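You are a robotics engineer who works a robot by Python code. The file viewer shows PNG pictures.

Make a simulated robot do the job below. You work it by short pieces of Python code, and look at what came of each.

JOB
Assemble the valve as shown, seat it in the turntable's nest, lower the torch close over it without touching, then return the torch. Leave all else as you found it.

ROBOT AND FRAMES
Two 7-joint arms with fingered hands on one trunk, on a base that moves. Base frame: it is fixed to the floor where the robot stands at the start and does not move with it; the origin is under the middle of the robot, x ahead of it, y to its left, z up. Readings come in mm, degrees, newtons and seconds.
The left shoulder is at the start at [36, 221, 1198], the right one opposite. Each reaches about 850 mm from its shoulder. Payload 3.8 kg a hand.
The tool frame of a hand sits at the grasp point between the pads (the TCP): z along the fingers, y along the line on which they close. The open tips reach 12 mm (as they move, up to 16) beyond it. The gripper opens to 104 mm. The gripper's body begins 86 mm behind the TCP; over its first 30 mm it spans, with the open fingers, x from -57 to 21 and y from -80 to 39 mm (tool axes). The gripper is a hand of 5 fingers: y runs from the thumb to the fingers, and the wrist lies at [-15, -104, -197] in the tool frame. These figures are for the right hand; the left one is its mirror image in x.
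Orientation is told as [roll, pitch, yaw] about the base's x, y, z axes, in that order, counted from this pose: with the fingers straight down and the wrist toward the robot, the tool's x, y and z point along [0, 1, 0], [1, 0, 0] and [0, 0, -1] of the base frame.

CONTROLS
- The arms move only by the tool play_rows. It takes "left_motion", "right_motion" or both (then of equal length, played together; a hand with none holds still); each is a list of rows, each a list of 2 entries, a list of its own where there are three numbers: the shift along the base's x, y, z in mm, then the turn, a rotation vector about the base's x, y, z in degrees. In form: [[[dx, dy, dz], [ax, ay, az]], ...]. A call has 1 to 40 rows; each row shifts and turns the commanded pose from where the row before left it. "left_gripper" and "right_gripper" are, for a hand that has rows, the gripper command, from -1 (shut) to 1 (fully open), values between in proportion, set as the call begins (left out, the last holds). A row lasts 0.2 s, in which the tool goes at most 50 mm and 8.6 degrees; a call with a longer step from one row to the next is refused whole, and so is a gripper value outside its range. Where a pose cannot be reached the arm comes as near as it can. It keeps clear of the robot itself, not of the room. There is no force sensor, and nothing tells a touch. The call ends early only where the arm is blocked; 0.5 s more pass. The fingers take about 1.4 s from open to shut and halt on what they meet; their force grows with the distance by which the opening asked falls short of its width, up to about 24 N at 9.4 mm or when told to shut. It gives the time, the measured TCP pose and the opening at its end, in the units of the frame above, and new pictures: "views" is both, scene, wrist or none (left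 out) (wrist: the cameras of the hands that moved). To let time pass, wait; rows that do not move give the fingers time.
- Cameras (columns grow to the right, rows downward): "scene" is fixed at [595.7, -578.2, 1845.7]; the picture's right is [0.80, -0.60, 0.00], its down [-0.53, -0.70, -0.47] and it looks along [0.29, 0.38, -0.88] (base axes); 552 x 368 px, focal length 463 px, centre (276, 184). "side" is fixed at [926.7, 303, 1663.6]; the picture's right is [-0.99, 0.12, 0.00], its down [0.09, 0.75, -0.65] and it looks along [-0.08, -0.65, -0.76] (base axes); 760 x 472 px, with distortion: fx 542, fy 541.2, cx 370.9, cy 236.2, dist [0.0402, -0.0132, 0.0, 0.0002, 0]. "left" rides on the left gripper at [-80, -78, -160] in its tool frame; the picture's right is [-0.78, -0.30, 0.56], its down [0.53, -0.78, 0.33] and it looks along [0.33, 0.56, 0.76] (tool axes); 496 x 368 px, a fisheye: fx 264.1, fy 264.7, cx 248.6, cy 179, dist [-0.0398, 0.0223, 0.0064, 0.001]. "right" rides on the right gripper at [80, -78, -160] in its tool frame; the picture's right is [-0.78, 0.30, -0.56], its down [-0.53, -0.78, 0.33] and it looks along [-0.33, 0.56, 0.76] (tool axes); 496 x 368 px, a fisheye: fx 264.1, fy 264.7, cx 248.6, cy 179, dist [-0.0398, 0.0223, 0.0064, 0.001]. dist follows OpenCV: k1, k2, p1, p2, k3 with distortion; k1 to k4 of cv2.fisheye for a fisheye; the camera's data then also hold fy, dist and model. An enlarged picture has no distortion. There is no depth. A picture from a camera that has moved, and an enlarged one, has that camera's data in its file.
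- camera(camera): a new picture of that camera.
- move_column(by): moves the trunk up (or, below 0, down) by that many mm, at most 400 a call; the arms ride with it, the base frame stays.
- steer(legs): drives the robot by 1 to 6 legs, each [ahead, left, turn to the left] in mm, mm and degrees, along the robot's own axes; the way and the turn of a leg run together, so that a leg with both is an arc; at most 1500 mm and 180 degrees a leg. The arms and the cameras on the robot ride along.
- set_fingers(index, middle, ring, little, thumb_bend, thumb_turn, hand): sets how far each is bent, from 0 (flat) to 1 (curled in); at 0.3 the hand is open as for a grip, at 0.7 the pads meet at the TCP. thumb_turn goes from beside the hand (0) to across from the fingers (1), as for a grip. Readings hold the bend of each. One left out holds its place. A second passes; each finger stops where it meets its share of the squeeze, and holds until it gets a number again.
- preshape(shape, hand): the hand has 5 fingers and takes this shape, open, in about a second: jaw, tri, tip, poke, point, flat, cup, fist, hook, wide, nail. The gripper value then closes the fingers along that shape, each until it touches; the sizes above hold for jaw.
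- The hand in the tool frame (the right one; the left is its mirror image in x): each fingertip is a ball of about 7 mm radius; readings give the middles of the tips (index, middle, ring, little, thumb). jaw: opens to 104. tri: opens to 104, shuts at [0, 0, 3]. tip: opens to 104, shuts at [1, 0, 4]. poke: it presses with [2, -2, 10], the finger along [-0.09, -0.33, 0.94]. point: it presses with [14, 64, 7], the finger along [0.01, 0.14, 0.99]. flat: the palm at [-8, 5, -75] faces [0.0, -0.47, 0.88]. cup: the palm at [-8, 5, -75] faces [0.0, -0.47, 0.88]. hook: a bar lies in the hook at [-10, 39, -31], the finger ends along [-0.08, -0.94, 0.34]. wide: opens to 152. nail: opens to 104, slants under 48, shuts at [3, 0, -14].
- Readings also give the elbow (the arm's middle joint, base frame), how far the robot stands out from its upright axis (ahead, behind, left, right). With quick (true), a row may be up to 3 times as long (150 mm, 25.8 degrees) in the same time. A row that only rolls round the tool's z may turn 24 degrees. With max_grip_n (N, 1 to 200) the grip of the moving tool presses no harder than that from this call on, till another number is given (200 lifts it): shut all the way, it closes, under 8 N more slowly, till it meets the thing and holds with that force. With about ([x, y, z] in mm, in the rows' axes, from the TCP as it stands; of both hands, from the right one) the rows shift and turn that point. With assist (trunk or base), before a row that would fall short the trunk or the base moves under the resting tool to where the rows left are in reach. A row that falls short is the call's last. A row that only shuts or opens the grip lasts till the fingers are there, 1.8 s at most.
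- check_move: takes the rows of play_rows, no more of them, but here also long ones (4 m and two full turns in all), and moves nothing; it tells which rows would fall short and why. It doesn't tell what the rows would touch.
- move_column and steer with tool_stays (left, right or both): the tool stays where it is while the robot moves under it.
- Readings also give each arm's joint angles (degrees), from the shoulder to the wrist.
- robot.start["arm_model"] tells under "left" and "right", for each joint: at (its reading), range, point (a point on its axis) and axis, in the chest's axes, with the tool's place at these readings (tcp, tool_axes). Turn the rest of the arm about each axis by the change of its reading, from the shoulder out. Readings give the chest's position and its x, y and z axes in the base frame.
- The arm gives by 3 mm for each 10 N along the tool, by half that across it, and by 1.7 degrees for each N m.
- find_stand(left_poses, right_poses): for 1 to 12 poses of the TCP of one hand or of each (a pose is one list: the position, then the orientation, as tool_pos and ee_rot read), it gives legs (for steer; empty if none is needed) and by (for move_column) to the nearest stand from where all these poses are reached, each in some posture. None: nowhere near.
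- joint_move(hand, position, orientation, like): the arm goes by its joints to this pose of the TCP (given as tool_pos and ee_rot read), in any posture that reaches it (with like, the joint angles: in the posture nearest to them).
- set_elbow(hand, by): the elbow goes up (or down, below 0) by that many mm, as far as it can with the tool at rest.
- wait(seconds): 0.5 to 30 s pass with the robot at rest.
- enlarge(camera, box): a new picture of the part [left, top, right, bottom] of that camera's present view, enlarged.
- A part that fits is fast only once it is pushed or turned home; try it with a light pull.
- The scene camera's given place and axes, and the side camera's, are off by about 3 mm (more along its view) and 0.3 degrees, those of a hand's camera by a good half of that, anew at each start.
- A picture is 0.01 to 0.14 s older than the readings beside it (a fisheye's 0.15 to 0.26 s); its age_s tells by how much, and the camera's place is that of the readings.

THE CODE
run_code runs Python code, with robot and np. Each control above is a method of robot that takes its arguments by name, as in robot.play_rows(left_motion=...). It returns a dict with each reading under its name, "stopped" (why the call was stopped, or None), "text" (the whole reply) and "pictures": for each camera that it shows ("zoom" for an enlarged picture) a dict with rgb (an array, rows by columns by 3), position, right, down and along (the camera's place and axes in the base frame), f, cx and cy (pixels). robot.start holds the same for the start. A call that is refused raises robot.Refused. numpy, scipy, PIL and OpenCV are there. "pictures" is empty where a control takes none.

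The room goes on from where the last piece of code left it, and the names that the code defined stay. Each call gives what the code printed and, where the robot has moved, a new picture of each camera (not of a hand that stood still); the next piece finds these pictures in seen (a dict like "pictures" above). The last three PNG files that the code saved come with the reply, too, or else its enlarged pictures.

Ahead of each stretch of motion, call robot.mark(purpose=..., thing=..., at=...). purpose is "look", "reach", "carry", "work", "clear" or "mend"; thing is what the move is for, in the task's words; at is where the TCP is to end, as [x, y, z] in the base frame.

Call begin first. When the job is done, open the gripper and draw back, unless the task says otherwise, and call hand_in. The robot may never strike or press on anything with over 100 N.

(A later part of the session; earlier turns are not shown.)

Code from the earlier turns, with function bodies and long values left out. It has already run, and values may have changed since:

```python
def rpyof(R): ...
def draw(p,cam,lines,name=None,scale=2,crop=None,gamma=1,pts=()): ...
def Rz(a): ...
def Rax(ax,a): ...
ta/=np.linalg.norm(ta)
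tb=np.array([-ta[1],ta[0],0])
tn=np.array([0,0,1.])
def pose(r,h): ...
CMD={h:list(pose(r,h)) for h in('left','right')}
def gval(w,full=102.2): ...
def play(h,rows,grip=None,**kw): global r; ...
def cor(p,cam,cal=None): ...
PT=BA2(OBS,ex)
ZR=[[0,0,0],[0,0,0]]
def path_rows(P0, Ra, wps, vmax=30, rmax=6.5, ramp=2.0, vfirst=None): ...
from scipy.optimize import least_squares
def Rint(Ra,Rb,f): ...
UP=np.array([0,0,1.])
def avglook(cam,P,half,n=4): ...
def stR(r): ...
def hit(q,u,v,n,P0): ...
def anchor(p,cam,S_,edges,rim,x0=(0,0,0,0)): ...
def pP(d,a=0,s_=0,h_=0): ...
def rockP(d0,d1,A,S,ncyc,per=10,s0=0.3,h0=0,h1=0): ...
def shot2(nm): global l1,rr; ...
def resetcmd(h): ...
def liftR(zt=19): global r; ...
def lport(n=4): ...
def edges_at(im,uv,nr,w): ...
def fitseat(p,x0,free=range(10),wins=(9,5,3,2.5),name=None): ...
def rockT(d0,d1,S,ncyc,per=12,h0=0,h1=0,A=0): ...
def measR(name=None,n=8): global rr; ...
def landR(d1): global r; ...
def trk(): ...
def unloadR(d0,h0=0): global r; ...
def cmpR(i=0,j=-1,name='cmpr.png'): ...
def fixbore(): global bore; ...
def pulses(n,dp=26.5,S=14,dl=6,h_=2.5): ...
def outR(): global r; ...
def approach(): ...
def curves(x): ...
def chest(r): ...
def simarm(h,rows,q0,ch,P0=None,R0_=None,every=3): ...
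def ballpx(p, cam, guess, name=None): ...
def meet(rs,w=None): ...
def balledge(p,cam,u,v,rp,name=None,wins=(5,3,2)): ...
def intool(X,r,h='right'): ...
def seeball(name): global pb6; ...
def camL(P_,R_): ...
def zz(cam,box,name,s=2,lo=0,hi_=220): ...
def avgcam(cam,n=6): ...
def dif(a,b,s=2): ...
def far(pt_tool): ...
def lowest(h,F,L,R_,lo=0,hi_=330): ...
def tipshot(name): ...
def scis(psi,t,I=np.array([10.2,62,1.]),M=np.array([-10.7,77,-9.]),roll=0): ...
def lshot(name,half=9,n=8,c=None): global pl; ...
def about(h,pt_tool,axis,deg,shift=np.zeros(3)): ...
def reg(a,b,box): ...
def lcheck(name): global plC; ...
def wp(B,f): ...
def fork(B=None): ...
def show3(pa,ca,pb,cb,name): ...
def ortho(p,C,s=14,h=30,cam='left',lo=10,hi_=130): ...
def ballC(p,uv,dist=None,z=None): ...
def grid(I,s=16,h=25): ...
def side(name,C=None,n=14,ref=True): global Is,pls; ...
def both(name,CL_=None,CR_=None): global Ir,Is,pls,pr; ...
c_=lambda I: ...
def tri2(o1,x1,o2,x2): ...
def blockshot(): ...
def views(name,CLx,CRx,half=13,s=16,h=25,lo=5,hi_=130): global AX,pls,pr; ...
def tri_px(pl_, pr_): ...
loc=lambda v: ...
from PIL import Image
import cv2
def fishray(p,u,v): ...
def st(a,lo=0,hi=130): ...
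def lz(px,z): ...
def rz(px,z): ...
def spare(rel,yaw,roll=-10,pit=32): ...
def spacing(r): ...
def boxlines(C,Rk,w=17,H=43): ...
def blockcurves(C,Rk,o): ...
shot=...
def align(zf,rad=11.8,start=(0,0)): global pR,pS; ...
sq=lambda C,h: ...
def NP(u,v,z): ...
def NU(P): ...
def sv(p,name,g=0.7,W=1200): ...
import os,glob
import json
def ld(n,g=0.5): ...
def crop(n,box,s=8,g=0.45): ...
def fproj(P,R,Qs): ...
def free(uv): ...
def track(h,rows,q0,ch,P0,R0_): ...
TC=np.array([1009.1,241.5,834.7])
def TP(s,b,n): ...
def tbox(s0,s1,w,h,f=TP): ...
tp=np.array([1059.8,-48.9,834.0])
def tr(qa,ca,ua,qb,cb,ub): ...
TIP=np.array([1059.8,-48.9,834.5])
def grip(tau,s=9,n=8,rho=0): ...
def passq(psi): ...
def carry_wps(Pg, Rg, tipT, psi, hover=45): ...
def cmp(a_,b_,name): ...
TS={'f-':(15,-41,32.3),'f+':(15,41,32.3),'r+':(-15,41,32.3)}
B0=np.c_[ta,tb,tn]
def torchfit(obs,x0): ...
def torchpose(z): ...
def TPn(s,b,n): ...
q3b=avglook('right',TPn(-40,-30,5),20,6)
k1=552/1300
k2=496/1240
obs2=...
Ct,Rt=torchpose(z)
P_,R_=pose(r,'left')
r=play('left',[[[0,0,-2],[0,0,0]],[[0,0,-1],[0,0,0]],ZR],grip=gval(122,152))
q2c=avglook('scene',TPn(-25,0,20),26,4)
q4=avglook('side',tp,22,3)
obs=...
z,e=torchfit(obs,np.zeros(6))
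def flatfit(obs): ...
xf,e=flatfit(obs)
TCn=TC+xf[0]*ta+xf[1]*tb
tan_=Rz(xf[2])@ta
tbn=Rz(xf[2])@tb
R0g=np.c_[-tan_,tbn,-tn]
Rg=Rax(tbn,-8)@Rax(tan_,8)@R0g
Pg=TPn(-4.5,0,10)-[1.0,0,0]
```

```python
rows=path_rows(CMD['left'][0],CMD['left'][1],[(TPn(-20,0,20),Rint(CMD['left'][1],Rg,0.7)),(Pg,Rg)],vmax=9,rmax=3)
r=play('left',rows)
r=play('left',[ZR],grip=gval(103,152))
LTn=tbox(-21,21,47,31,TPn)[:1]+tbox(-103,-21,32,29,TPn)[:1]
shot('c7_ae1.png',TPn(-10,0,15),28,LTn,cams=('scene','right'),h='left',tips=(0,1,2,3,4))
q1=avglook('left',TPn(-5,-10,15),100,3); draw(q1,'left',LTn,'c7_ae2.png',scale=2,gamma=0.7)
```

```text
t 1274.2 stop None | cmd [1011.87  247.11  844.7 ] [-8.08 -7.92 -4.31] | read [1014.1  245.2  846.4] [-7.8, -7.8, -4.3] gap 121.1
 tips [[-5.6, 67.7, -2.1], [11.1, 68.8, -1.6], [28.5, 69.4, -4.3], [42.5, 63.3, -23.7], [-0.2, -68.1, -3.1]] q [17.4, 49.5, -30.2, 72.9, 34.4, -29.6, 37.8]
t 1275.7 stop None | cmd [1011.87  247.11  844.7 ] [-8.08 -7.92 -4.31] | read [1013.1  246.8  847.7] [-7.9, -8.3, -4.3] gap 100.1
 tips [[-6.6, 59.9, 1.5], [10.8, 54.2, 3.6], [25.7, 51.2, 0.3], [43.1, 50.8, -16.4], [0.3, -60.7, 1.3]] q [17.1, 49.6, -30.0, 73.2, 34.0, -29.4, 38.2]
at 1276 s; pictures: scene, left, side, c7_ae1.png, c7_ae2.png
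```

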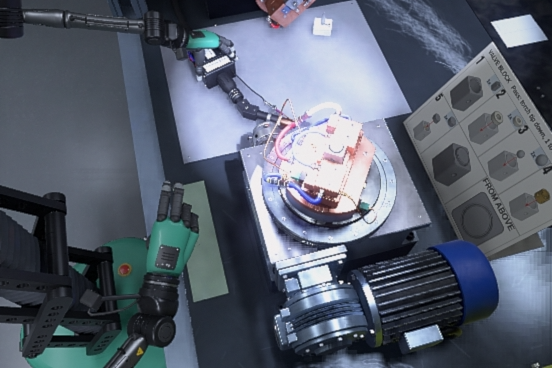

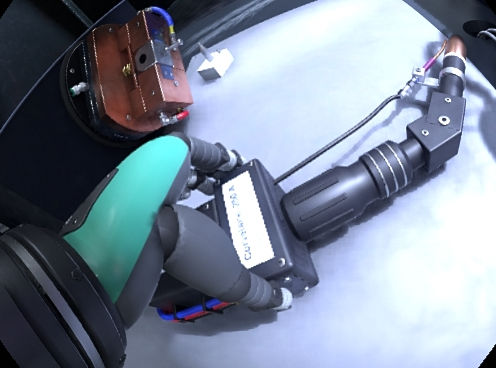

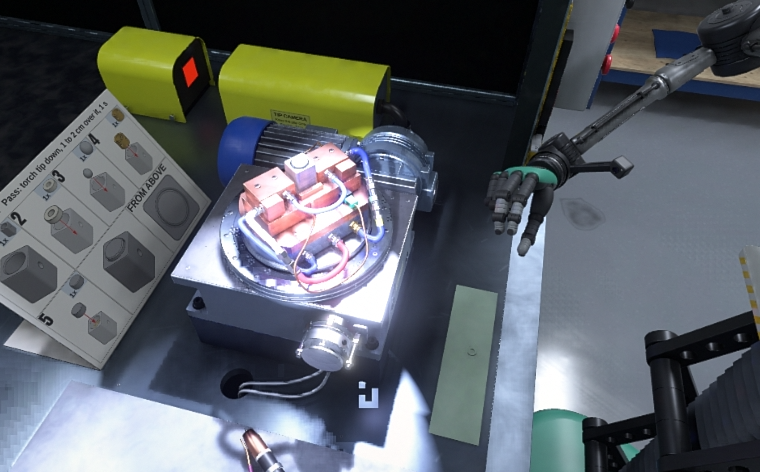

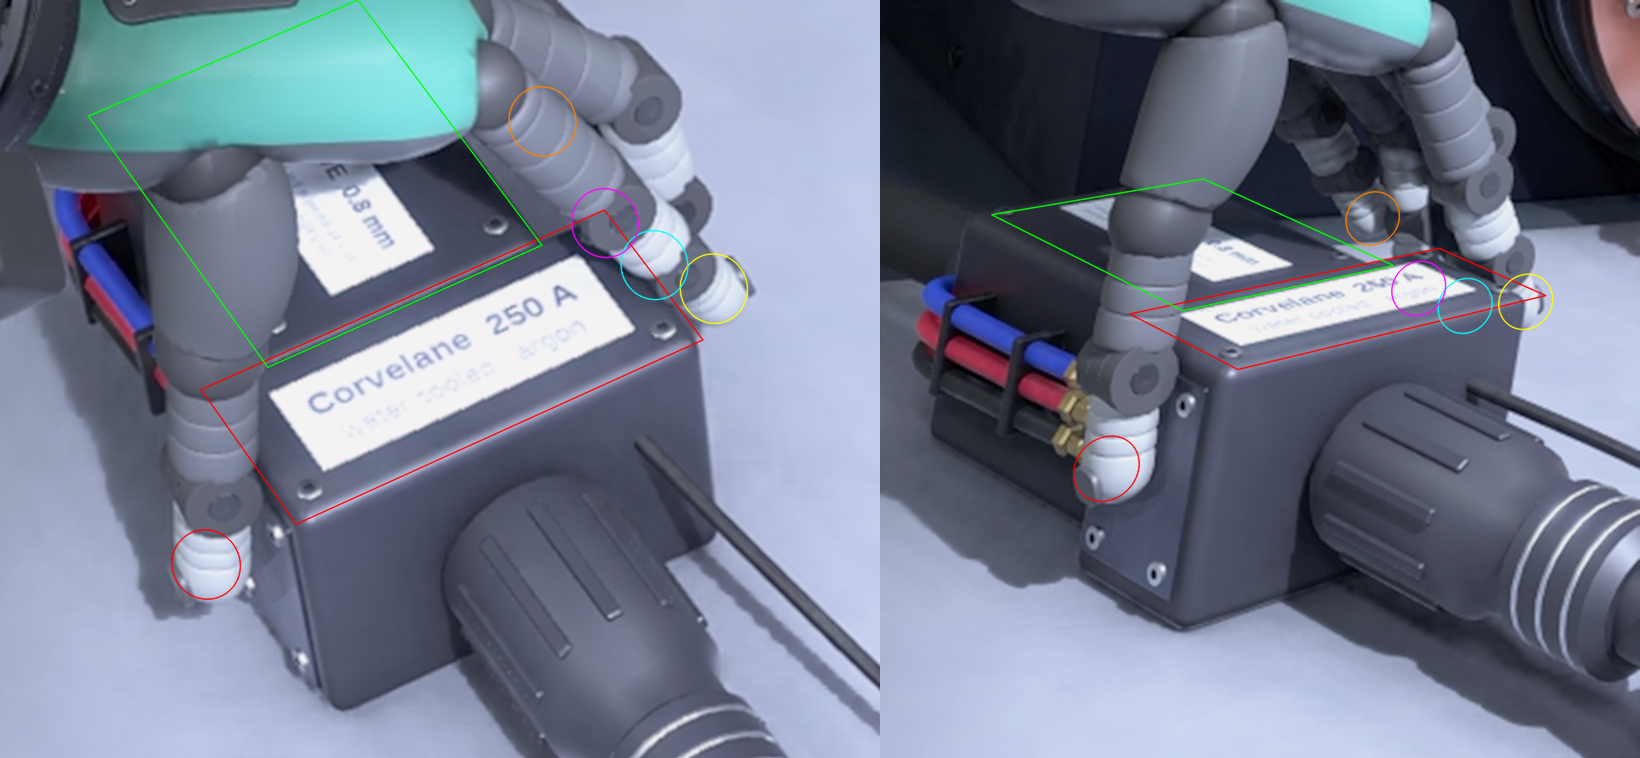

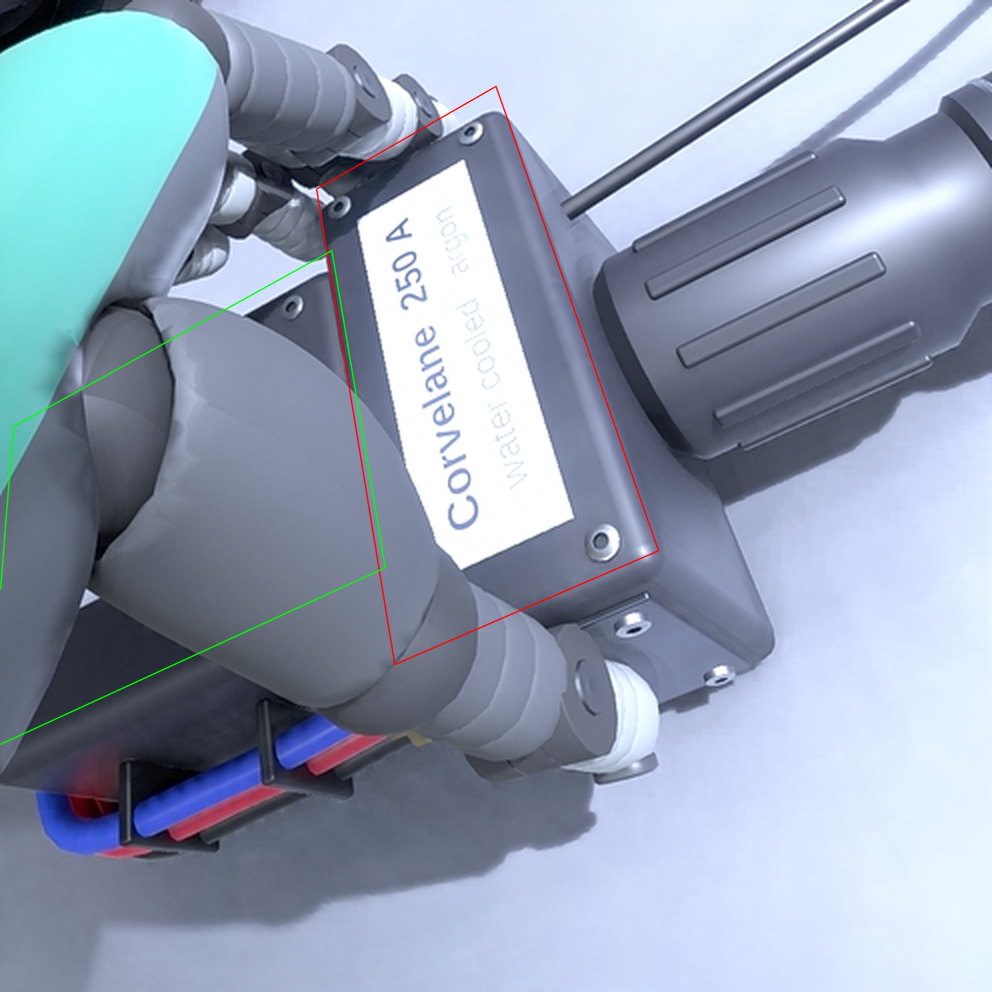

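```python
Rg=Rax(tbn,-8)@Rax(tan_,4.5)@R0g; Pg=TPn(-4.5,0,9)-[1.0,0,0]
r=play('left',path_rows(CMD['left'][0],CMD['left'][1],[(Pg,Rg)],vmax=5,rmax=2,ramp=1))
r=robot.set_fingers(index=0.7,middle=0.7,ring=0.7,little=0.7,thumb_bend=0.7,thumb_turn=1.0,hand='left'); print(r['clock'],r['left_fingertips'],r['left_bend'],r['left_finger_gap'])
r=robot.wait(seconds=1.0); print(r['clock'],r['left_fingertips'],r['left_bend'],r['left_finger_gap'],r['left_tool_pos'],r['left_ee_rot'],r['chest axes'])
shot('c7_ae3.png',TPn(-10,0,15),28,LTn,cams=('scene','right'),h='left',tips=(0,1,2,3,4))
q1=avglook('left',TPn(-5,-10,15),100,3); draw(q1,'left',LTn,'c7_ae4.png',scale=2,gamma=0.7)
qc0=robot.camera(camera='left')['pictures']['left']
```

```text
t 1276.8 stop None | cmd [1011.87  247.11  843.7 ] [-8.02 -4.46 -4.8 ] | read [1013.5  245.1  846.6] [-8.1, -5.4, -4.5] gap 102.7
 tips [[-6.6, 59.9, 1.5], [11.0, 55.4, 4.2], [25.7, 51.2, 0.3], [43.1, 50.8, -16.4], [-0.7, -60.6, 0.7]] q [19.9, 50.0, -32.0, 71.4, 39.6, -31.6, 34.2]
1277.8 [[-4.5, 58.5, 3.4], [15.7, 49.0, 8.0], [34.6, 34.8, 4.3], [50.2, 37.4, -11.1], [4.7, -56.7, 1.0]] [0.29, 0.36, 0.47, 0.47, 0.38, 1.0] 100.7
1278.8 [[-4.5, 58.5, 3.4], [15.7, 49.0, 8.0], [34.6, 34.8, 4.3], [50.2, 37.4, -11.1], [4.7, -56.7, 1.0]] [0.29, 0.36, 0.47, 0.47, 0.37, 1.0] 100.8 [1015.4, 242.9, 847.4] [-7.7, -5.6, -5.4] [[0.9319, -0.3625, -0.0125], [0.3625, 0.932, 0.0008], [0.0114, -0.0053, 0.9999]]
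at 1279 s; pictures: scene, left, side, c7_ae3.png, c7_ae4.png
```

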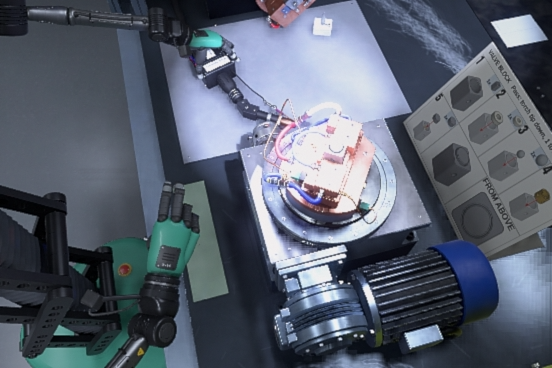

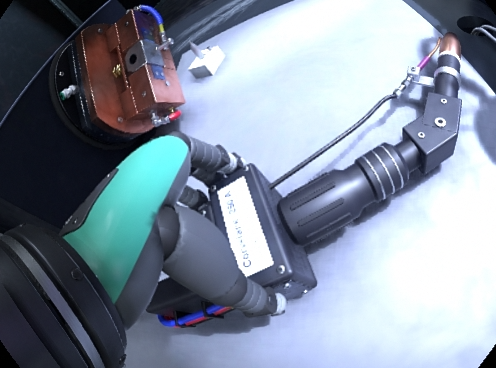

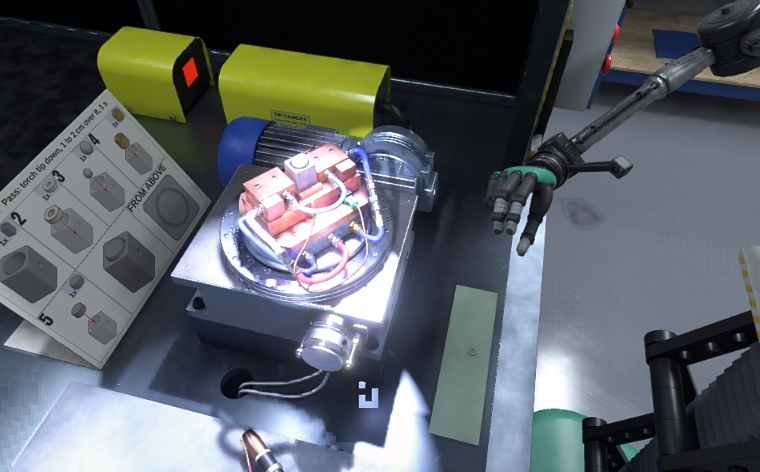

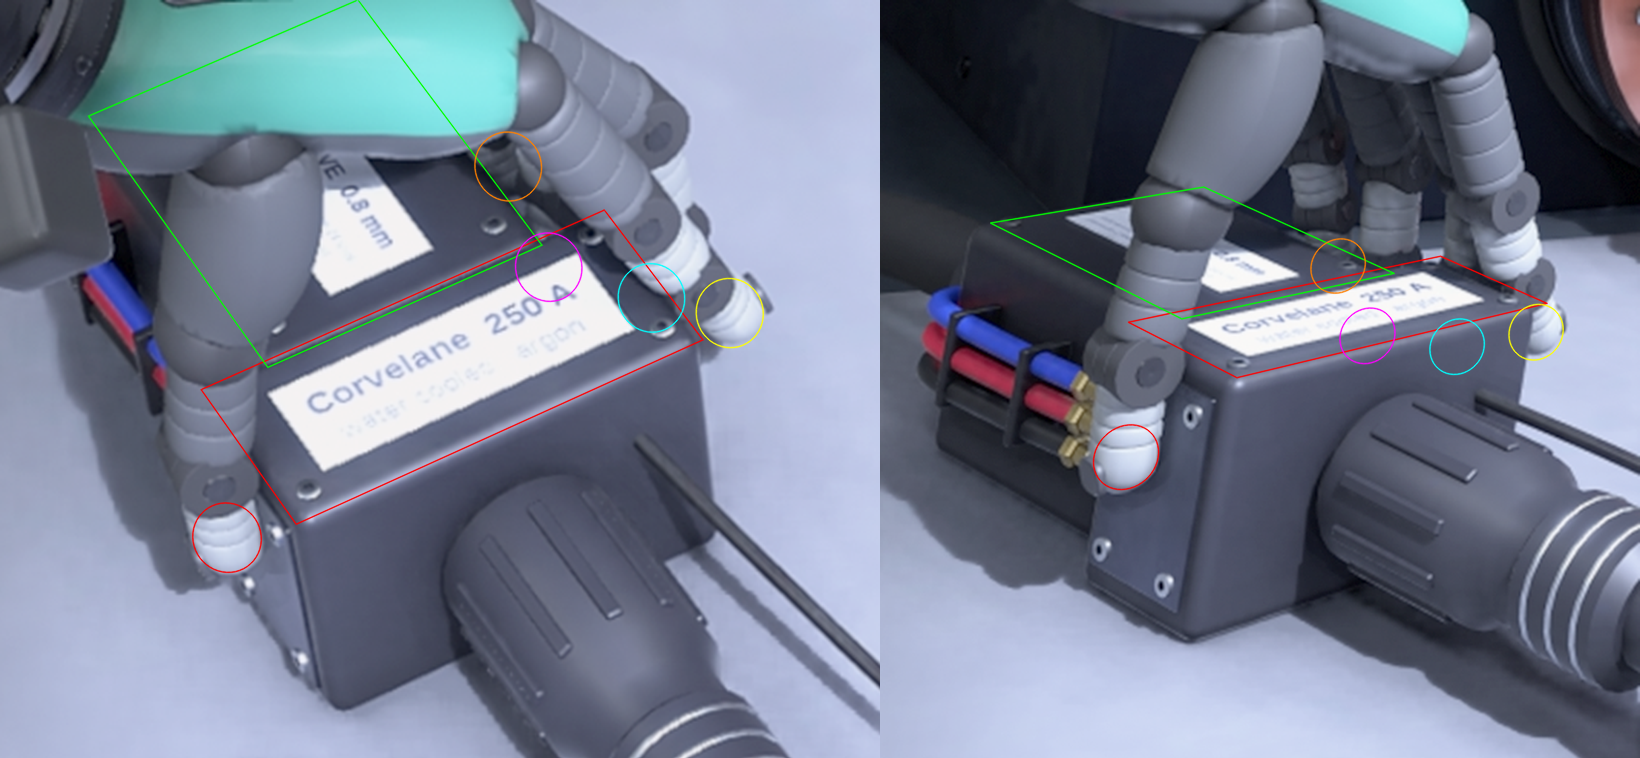

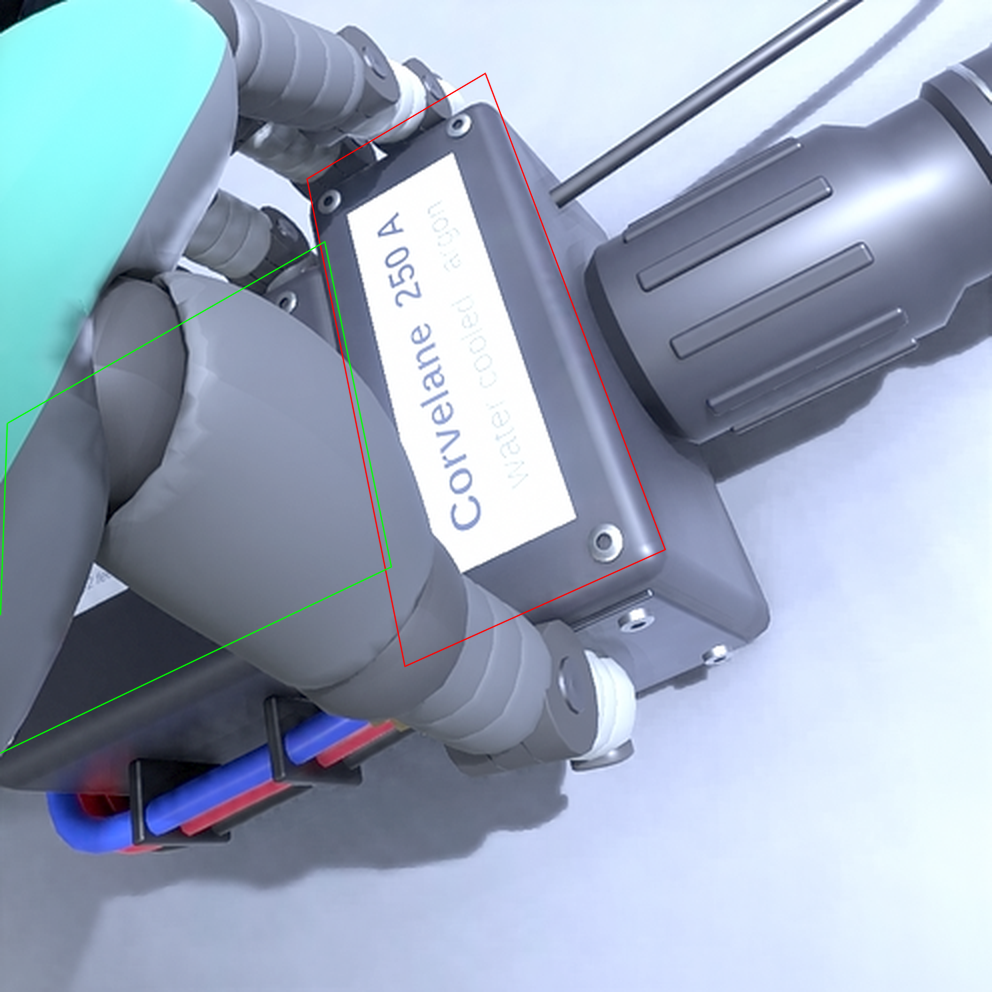

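```python
robot.mark(purpose="carry",thing="torch, tip down over the valve",at=[880,-345,1450])
r=play('left',[[[0,0,2],[0,0,0]],[[0,0,4],[0,0,0]],[[0,0,5],[0,0,0]],[[0,0,5],[0,0,0]],[[0,0,4],[0,0,0]],[[0,0,2],[0,0,0]]]); print(r['left_bend'],r['chest axes'])
LT4=tbox(-21,21,47,31,TPn)+[np.array([TPn(165,0,0),TPn(279.9,92.6,0)])]
shot('c7_af1.png',TC+70*ta+[0,0,20],66,LT4,cams=('scene','right'),h='left',tips=())
qc1=robot.camera(camera='left')['pictures']['left']; cmp(qc0,qc1,'c7_af2.png')
```

```text
t 1280.5 stop None | cmd [1011.87  247.11  865.7 ] [-8.02 -4.46 -4.8 ] | read [1014.1  247.   864.3] [-8.1, -4.9, -4.8] gap 97.4
 tips [[-5.8, 54.9, 3.8], [18.4, 48.0, 9.8], [34.5, 34.7, 4.7], [50.9, 26.4, -8.9], [6.1, -56.1, 0.8]] q [19.7, 52.0, -31.4, 74.5, 41.0, -33.9, 34.4]
[0.32, 0.36, 0.48, 0.53, 0.36, 1.0] [[0.932, -0.3623, -0.0122], [0.3624, 0.932, -0.0002], [0.0114, -0.0043, 0.9999]]
at 1280 s; pictures: scene, left, side, c7_af1.png, c7_af2.png
```

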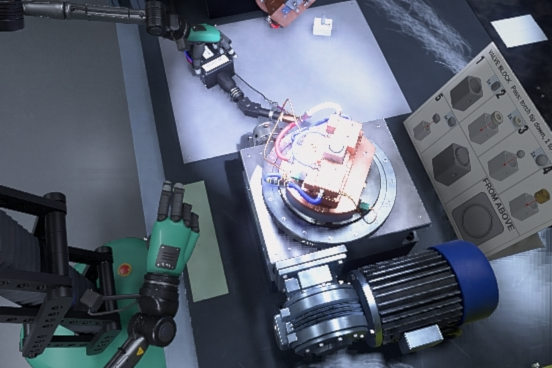

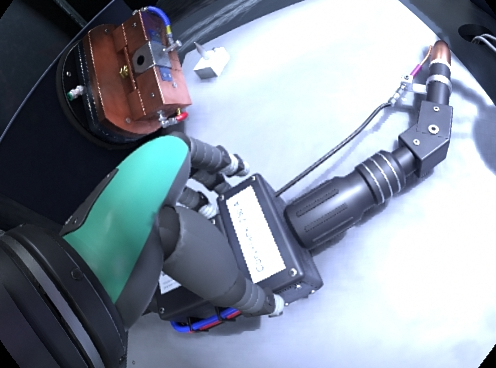

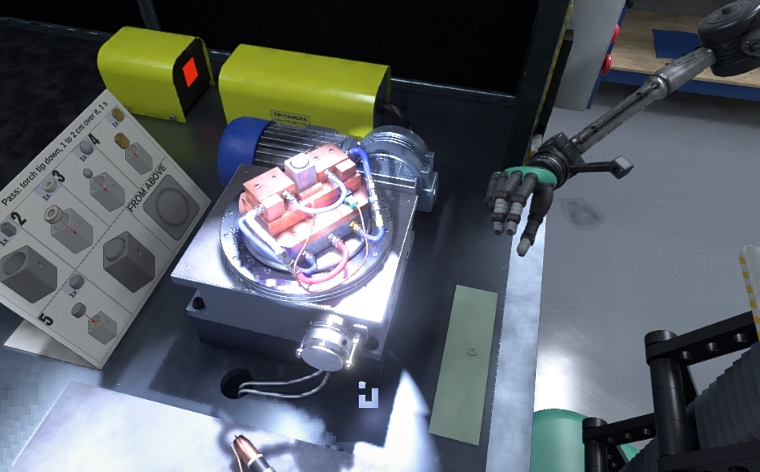

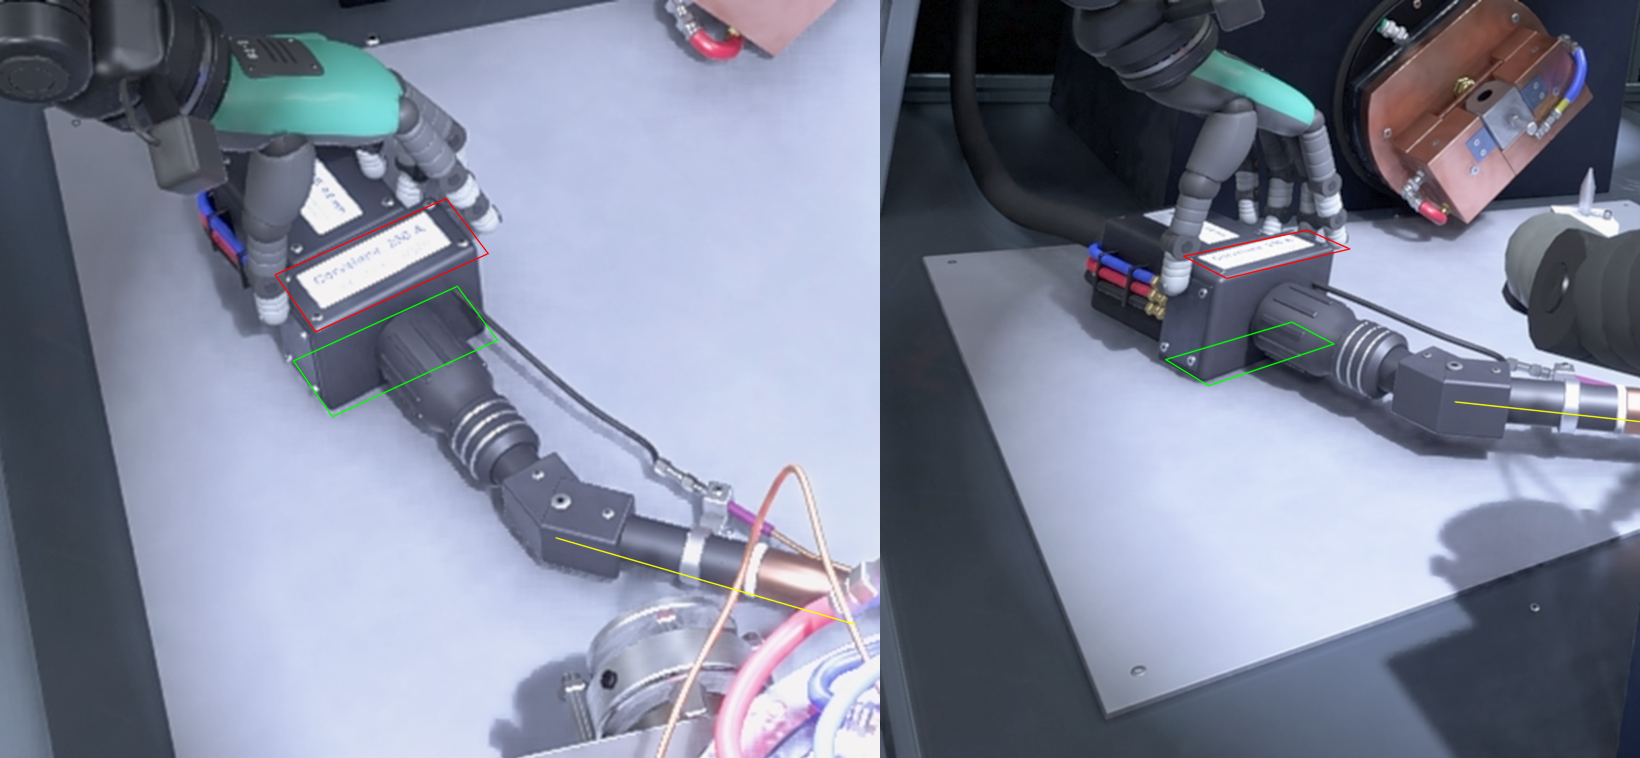

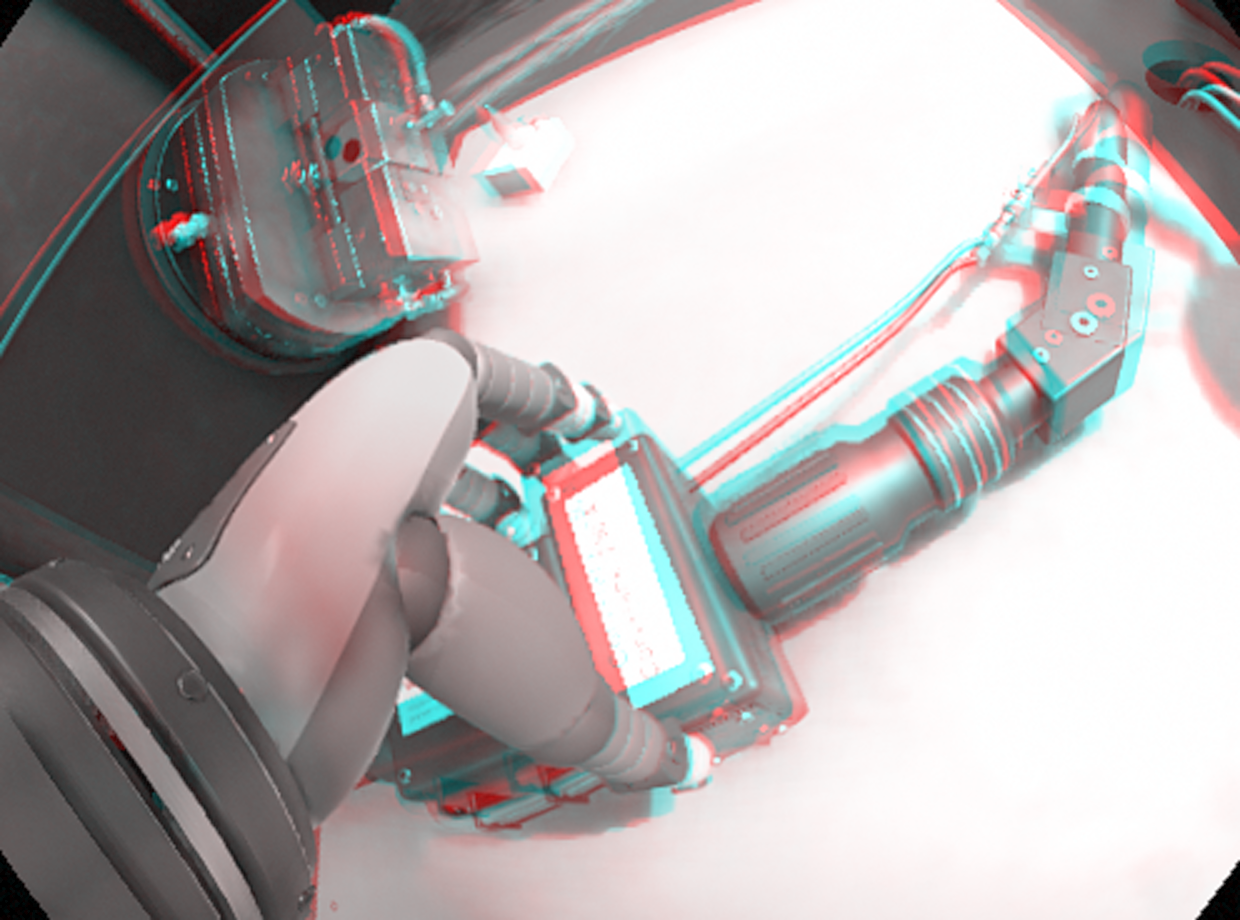

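```python
robot.mark(purpose="mend",thing="torch slid in the one-handed grip: let go, to take it with both hands",at=[1012,247,864])
r=play('left',[[[0,0,-2],[0,0,0]],ZR,ZR,ZR,ZR],grip=gval(122,152))
def ldz(n,g=0.55,W=1100):
    im=Image.open(f'/workdir/runs/start0/pics/{n}.png').convert('RGB'); x=(255*(np.array(im)/255.)**g).astype(np.uint8)
    return np.array(Image.fromarray(x).resize((W,int(W*x.shape[0]/x.shape[1])),Image.LANCZOS))
Image.fromarray(ldz('042_zoom',W=1400)).save('c7_ag1.png'); Image.fromarray(ldz('027_zoom',W=1400)).save('c7_ag2.png')
```

```text
t 1282.0 stop None | cmd [1011.87  247.11  863.7 ] [-8.02 -4.46 -4.8 ] | read [1013.8  246.2  864. ] [-8.0, -4.6, -4.5] gap 124.4
 tips [[-5.8, 68.6, -3.5], [11.0, 68.1, -0.6], [26.1, 64.4, -3.3], [43.2, 63.7, -24.1], [-0.1, -69.3, -3.6]] q [20.1, 51.8, -31.4, 74.3, 41.0, -34.6, 34.5]
at 1282 s; pictures: scene, left, side, c7_ag1.png, c7_ag2.png
```

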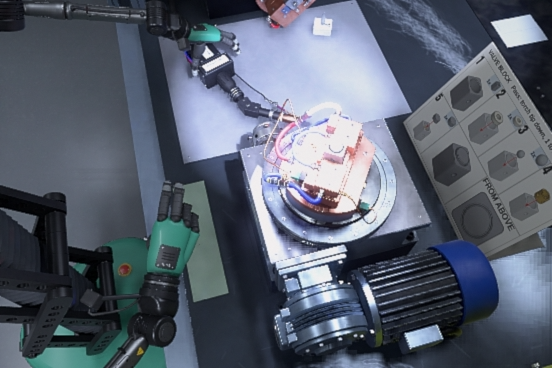

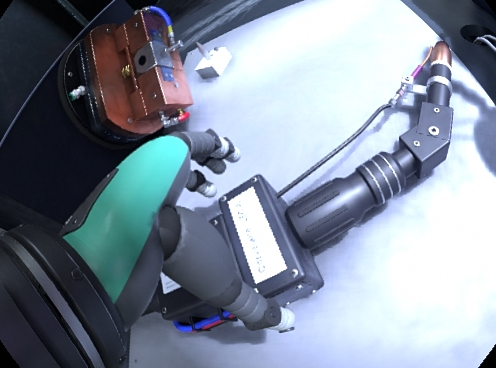

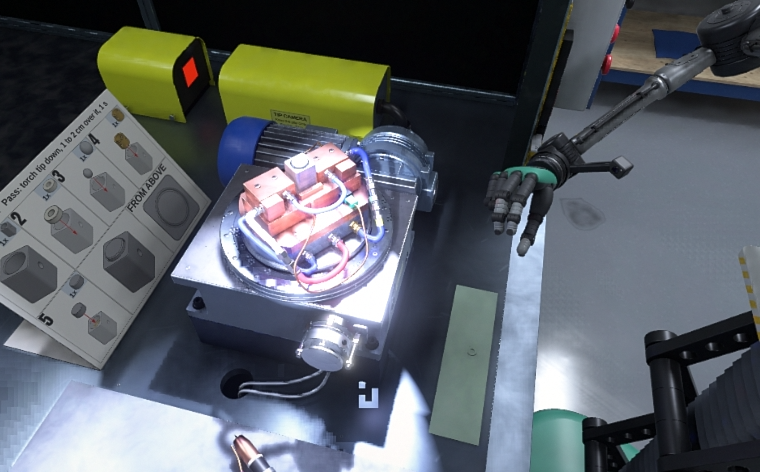

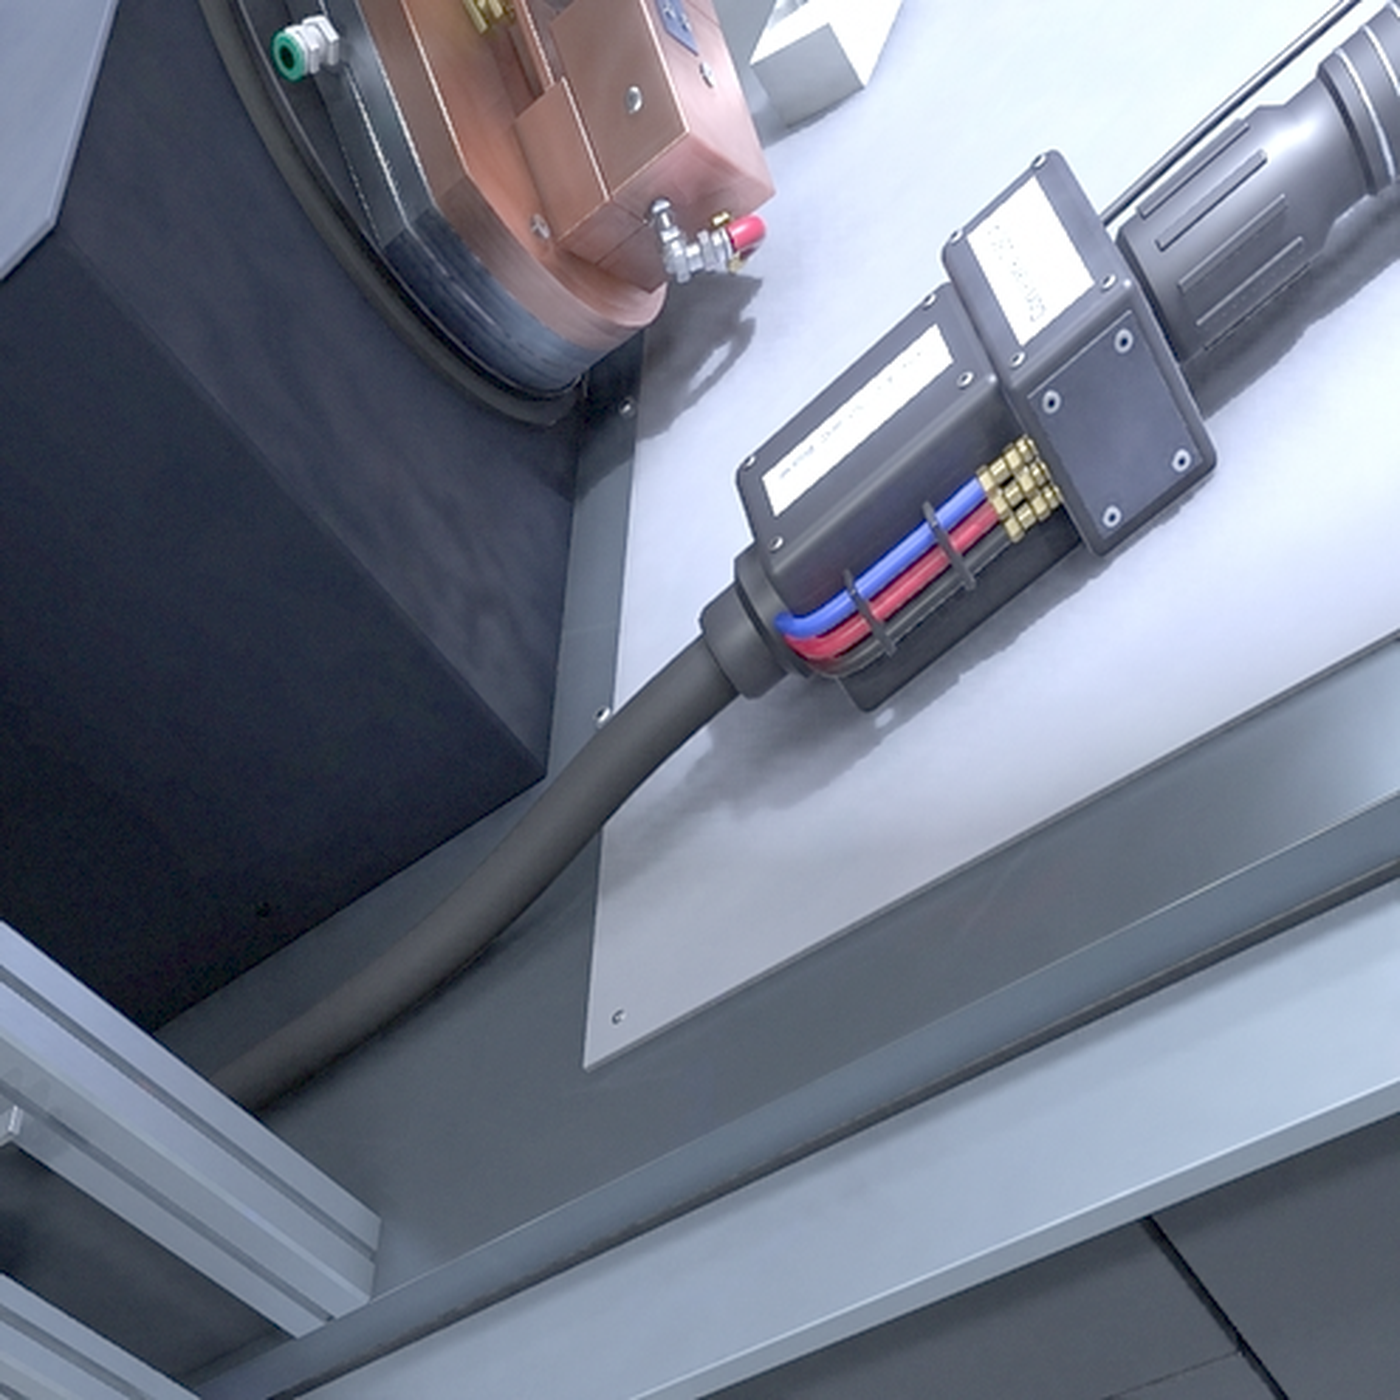

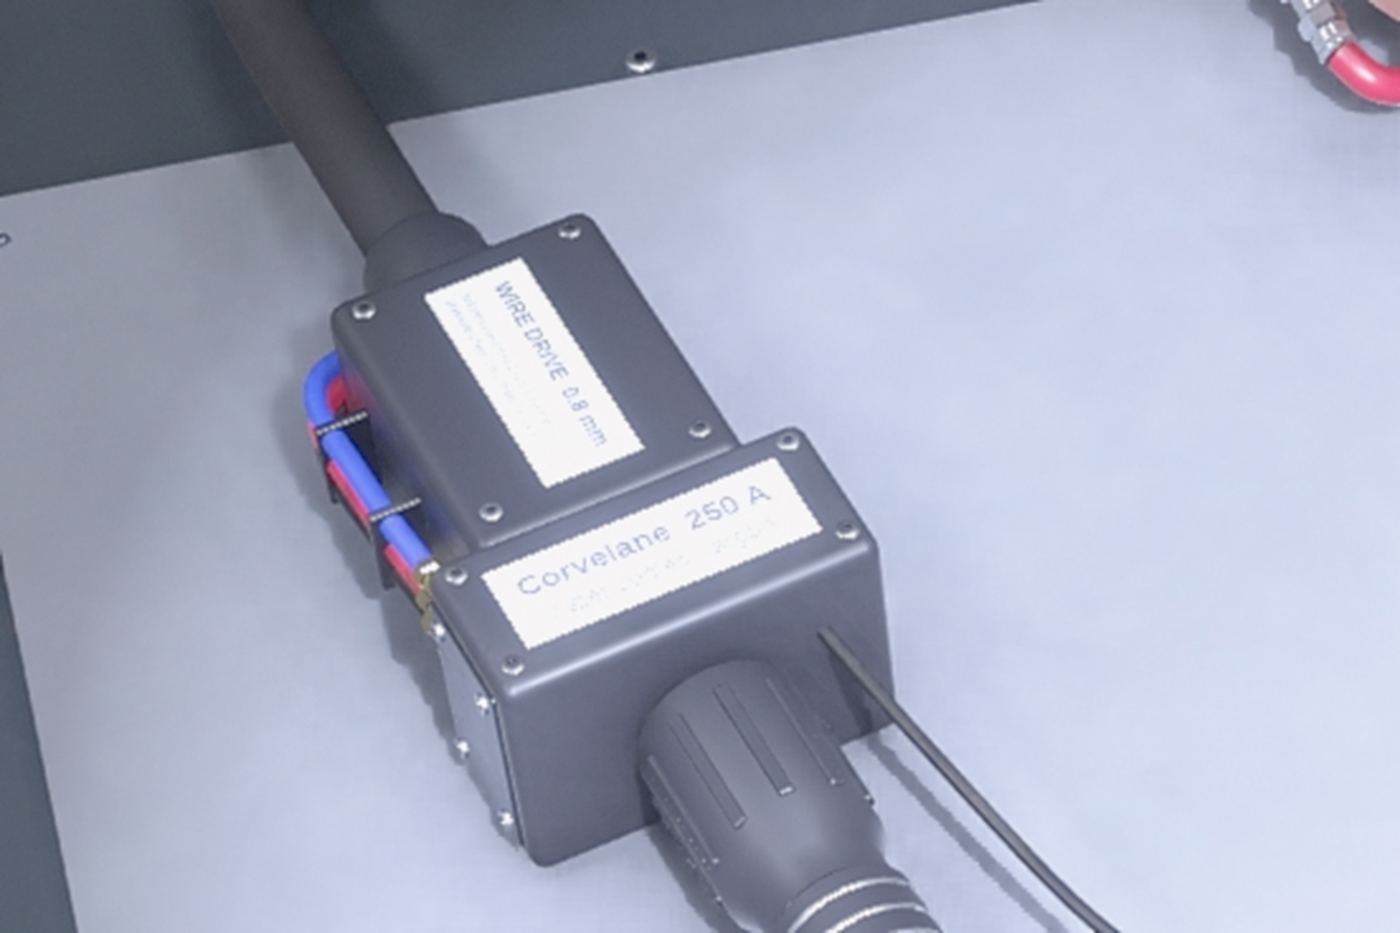

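```python
fs=sorted(glob.glob('/workdir/runs/start0/pics/*_scene.png'),key=lambda f:int(os.path.basename(f).split('_')[0]))[-48:]
def gray(f): return cv2.cvtColor(np.array(Image.open(f).convert('RGB')),cv2.COLOR_RGB2GRAY).astype(np.float32)
def shift(A,B,box):
    x0,y0,x1,y1=box; w=np.eye(2,3,dtype=np.float32)
    try: cc,w=cv2.findTransformECC(A[y0:y1,x0:x1],B[y0:y1,x0:x1],w,cv2.MOTION_TRANSLATION,(3,60,1e-5),None,3); return np.round(w[:,2],2),round(cc,3)
    except Exception as e: return None,0
ref=gray(fs[0]); ref2=gray(fs[-1])
for f in fs:
    G=gray(f); n=int(os.path.basename(f).split('_')[0]); pos={}
    for h in('left','right'):
        for k in (n,n+1,n-1):
            j=f'/workdir/runs/start0/pics/{k}_{h}.json'
            if os.path.exists(j): pos[h]=json.load(open(j))['position']; break
    print(n,'trunk',*shift(ref,G,(2,185,72,232)),'lhand',*shift(ref,G,(88,0,170,52)),'rhand',*shift(ref2,G,(142,180,205,300)),pos)
```

```text
7122 trunk [ 0. -0.] 1.0 lhand [-0.  0.] 1.0 rhand None 0 {'left': [762.8, 221.4, 1171.0], 'right': [685.3, 70.0, 985.9]}
7137 trunk [-0.03 -0.01] 1.0 lhand [-0.03 -0.02] 0.999 rhand None 0 {'left': [762.8, 221.5, 1171.0], 'right': [687.0, 69.1, 974.0]}
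7151 trunk [-0.04 -0.  ] 1.0 lhand [-0.07  0.01] 0.996 rhand None 0 {'left': [762.8, 221.6, 1171.0], 'right': [686.7, 69.3, 973.7]}
7165 trunk [-0.01 -0.01] 1.0 lhand [-0.01  0.02] 0.999 rhand None 0 {'left': [762.8, 221.4, 1171.0], 'right': [688.5, 69.8, 982.1]}
7187 trunk [-0.06  0.01] 0.999 lhand [0.02 0.01] 0.999 rhand [  3.74 -25.43] 0.504 {'left': [762.8, 221.3, 1171.0], 'right': [617.7, -134.2, 1021.9]}
7209 trunk [-0.07 -0.01] 1.0 lhand [0.   0.03] 0.999 rhand [  3.78 -25.17] 0.507 {'left': [762.8, 221.3, 1171.0], 'right': [616.9, -133.4, 1017.6]}
7231 trunk [-0.23  0.02] 0.999 lhand [-0.16  0.  ] 0.995 rhand [  4.07 -25.07] 0.498 {'left': [762.4, 221.5, 1171.1], 'right': [618.4, -132.9, 1017.2]}
7253 trunk [-0.16  0.06] 0.999 lhand [-0.15  0.07] 0.995 rhand [  4.04 -25.35] 0.496 {'left': [762.5, 221.4, 1171.0], 'right': [618.9, -133.0, 1017.8]}
7275 trunk [-0.11 -0.02] 0.999 lhand [-0.01  0.01] 0.998 rhand [  2.28 -30.21] 0.506 {'left': [762.8, 221.3, 1171.0], 'right': [619.0, -133.4, 1038.1]}
7291 trunk [-0.07 -0.02] 0.999 lhand [0.03 0.01] 0.999 rhand [-9.19 -5.2 ] 0.352 {'left': [762.9, 221.3, 1171.0], 'right': [572.4, -132.5, 1004.5]}
7305 trunk [-0.43  0.15] 0.997 lhand [-0.2  0.1] 0.994 rhand [-9.15 -4.14] 0.371 {'left': [761.2, 221.5, 1171.3], 'right': [571.6, -131.0, 996.2]}
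7319 trunk [-0.74  0.12] 0.999 lhand [-0.57  0.06] 0.993 rhand [-9.21 -3.99] 0.369 {'left': [762.1, 222.1, 1171.2], 'right': [573.1, -133.0, 994.1]}
7332 trunk [-0.73  0.13] 0.999 lhand [-0.56  0.06] 0.993 rhand [-9.22 -4.02] 0.368 {'left': [762.1, 222.1, 1171.2], 'right': [573.1, -133.0, 994.1]}
7347 trunk [-0.13 -0.03] 0.999 lhand [0.14 0.04] 0.996 rhand [ 1.38 -0.53] 0.412 {'left': [763.5, 222.1, 1171.4], 'right': [560.7, -187.2, 1037.5]}
7361 trunk [-0.14 -0.03] 0.999 lhand [0.15 0.03] 0.996 rhand [ 1.84 -0.96] 0.42 {'left': [763.5, 222.1, 1171.4], 'right': [561.4, -186.7, 1020.3]}
7375 trunk [-0.1  -0.04] 0.999 lhand [0.16 0.05] 0.996 rhand [ 4.5  -0.47] 0.4 {'left': [763.5, 222.1, 1171.4], 'right': [562.9, -187.7, 1002.1]}
7390 trunk [-0.06 -0.1 ] 0.998 lhand [0.19 0.05] 0.995 rhand [ 5.51 -0.58] 0.398 {'left': [763.7, 222.2, 1171.2], 'right': [562.4, -188.6, 1000.5]}
7405 trunk [-0.32 -0.04] 0.998 lhand [-0.1  0. ] 0.996 rhand [ 1.88 -0.08] 0.422 {'left': [763.1, 222.5, 1171.4], 'right': [561.5, -188.0, 999.4]}
7419 trunk [-0.29 -0.01] 0.999 lhand [-0.03  0.08] 0.997 rhand [ 4.31 -0.39] 0.403 {'left': [763.1, 222.0, 1171.4], 'right': [563.2, -188.1, 998.2]}
7433 trunk [-0.05 -0.02] 0.999 lhand [0.21 0.03] 0.994 rhand [ 1.73 -0.12] 0.421 {'left': [763.7, 221.9, 1171.4], 'right': [561.5, -188.4, 999.5]}
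7456 trunk [-0.23 -0.06] 0.998 lhand [0.15 0.06] 0.996 rhand [  2.28 -34.02] 0.546 {'left': [763.5, 222.1, 1171.3], 'right': [637.7, -128.2, 1033.7]}
7482 trunk [-0.01  0.01] 1.0 lhand [0.17 0.02] 0.996 rhand [  5.76 -27.05] 0.469 {'left': [763.5, 222.1, 1171.5], 'right': [638.9, -128.7, 999.4]}
7498 trunk [0.05 0.02] 0.999 lhand [0.2  0.05] 0.995 rhand [  3.94 -31.77] 0.505 {'left': [763.7, 222.0, 1171.3], 'right': [639.0, -126.9, 1014.4]}
7513 trunk [-18.    -5.73] 0.478 lhand [0.34 0.1 ] 0.99 rhand [0.18 0.47] 0.236 {'left': [764.0, 221.8, 1171.2], 'right': [980.1, -177.5, 1346.4]}
7543 trunk [ 0.16 -0.46] 0.807 lhand [0.37 0.08] 0.99 rhand [0.62 0.14] 0.27 {'left': [764.0, 221.9, 1171.1], 'right': [981.7, -177.0, 1308.8]}
7557 trunk [-0.02 -0.45] 0.835 lhand [0.23 0.03] 0.994 rhand [0.7  0.61] 0.264 {'left': [763.7, 222.1, 1171.3], 'right': [980.6, -178.0, 1306.7]}
7572 trunk [0.23 0.11] 0.996 lhand [0.21 0.  ] 0.995 rhand [2.09 6.48] 0.313 {'left': [763.7, 222.1, 1171.3], 'right': [934.6, -160.1, 1358.7]}
7617 trunk [0.25 0.11] 0.996 lhand [0.2 0. ] 0.995 rhand [2.07 6.46] 0.313 {'left': [763.7, 222.1, 1171.3], 'right': [934.6, -160.1, 1358.7]}
7619 trunk [0.25 0.1 ] 0.996 lhand [0.2  0.03] 0.995 rhand [2.09 6.4 ] 0.312 {'left': [763.7, 222.1, 1171.3], 'right': [934.6, -160.1, 1358.7]}
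7623 trunk [-0.08  0.01] 0.999 lhand [0.12 0.04] 0.996 rhand [-0.27  0.07] 0.993 {'left': [763.4, 222.1, 1171.3], 'right': [492.6, -250.3, 1116.2]}
7696 trunk [-0.07 -0.03] 0.999 lhand [0.35 1.77] 0.451 rhand [-0.06  0.  ] 0.999 {'left': [922.1, 164.4, 1045.1], 'right': [492.9, -250.2, 1115.9]}
7716 trunk [-0.06 -0.01] 0.999 lhand [  3.58 -15.09] 0.389 rhand [-0.02 -0.01] 0.999 {'left': [922.0, 165.7, 1003.1], 'right': [493.0, -250.3, 1115.9]}
7737 trunk [-0.08 -0.01] 0.999 lhand [  4.99 -15.08] 0.39 rhand [-0.03  0.03] 0.998 {'left': [920.5, 165.1, 1002.2], 'right': [493.0, -250.3, 1115.9]}
7752 trunk [ 0.55 -0.63] 0.998 lhand [ 3.01 12.71] 0.413 rhand [ 0.65 -0.91] 0.986 {'left': [918.9, 167.2, 1006.6], 'right': [495.3, -249.1, 1116.2]}
7788 trunk [ 0.53 -0.64] 0.997 lhand [1.69 6.05] 0.407 rhand [ 0.76 -0.82] 0.985 {'left': [921.0, 166.9, 1029.9], 'right': [495.4, -249.1, 1116.0]}
7809 trunk [ 0.56 -0.68] 0.997 lhand [1.61 6.25] 0.408 rhand [ 0.77 -0.83] 0.985 {'left': [921.0, 166.8, 1029.7], 'right': [495.4, -249.1, 1115.9]}
7825 trunk [ 0.15 -0.82] 0.997 lhand [-0.07 -2.15] 0.496 rhand [ 0.74 -0.75] 0.986 {'left': [920.4, 158.4, 1071.3], 'right': [495.4, -249.1, 1115.8]}
7868 trunk [ 0.18 -0.84] 0.996 lhand [-1.22 -5.43] 0.228 rhand [ 0.77 -0.81] 0.985 {'left': [913.0, 136.4, 997.9], 'right': [495.4, -249.1, 1115.9]}
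7882 trunk [-0.15 -0.46] 0.982 lhand [-0.35 -1.14] 0.207 rhand [ 0.39 -0.28] 0.973 {'left': [910.1, 136.8, 983.9], 'right': [492.8, -250.3, 1116.4]}
7884 trunk [-0.48 -0.21] 0.994 lhand [-0.83 -7.69] 0.295 rhand [-0.01  0.06] 0.999 {'left': [911.7, 137.2, 984.3], 'right': [492.7, -250.5, 1114.2]}
7912 trunk [0.11 0.07] 0.999 lhand [1.42 5.54] 0.484 rhand [-0.03  0.03] 0.999 {'left': [925.6, 209.0, 998.8], 'right': [492.7, -250.4, 1114.3]}
7934 trunk [-0.03  0.15] 0.999 lhand [0.85 4.79] 0.49 rhand [-0.24  0.06] 0.994 {'left': [922.8, 214.5, 997.8], 'right': [492.3, -250.4, 1114.4]}
7949 trunk [ 0.47 -0.3 ] 0.98 lhand [-0.64 -1.27] 0.578 rhand [ 0.36 -0.54] 0.98 {'left': [927.0, 214.1, 1022.0], 'right': [494.1, -250.3, 1116.7]}
7977 trunk [0.13 0.07] 0.998 lhand [-0.45 -0.68] 0.552 rhand [ 0.02 -0.03] 0.999 {'left': [924.8, 212.4, 1015.1], 'right': [492.4, -250.2, 1115.7]}
7998 trunk [-0.12  0.21] 0.998 lhand [-0.06  1.06] 0.258 rhand [-0.33  0.11] 0.99 {'left': [907.5, 196.8, 1004.7], 'right': [491.7, -249.9, 1115.9]}
8021 trunk [0.22 0.3 ] 0.995 lhand [ 0.56 12.02] 0.403 rhand [0.24 0.42] 0.985 {'left': [916.1, 195.3, 1008.5], 'right': [493.8, -251.0, 1115.1]}
8036 trunk [0.08 0.04] 0.999 lhand [1.37 6.66] 0.411 rhand [-0.03 -0.06] 0.999 {'left': [916.6, 198.0, 1026.4], 'right': [492.8, -249.9, 1115.7]}
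8038 trunk [0.1  0.08] 0.999 lhand [1.14 6.13] 0.435 rhand [0. 0.] 1.0 {'left': [919.0, 197.5, 1027.2], 'right': [492.7, -249.9, 1115.5]}
at 1282 s; pictures: none, as the robot has not moved
```

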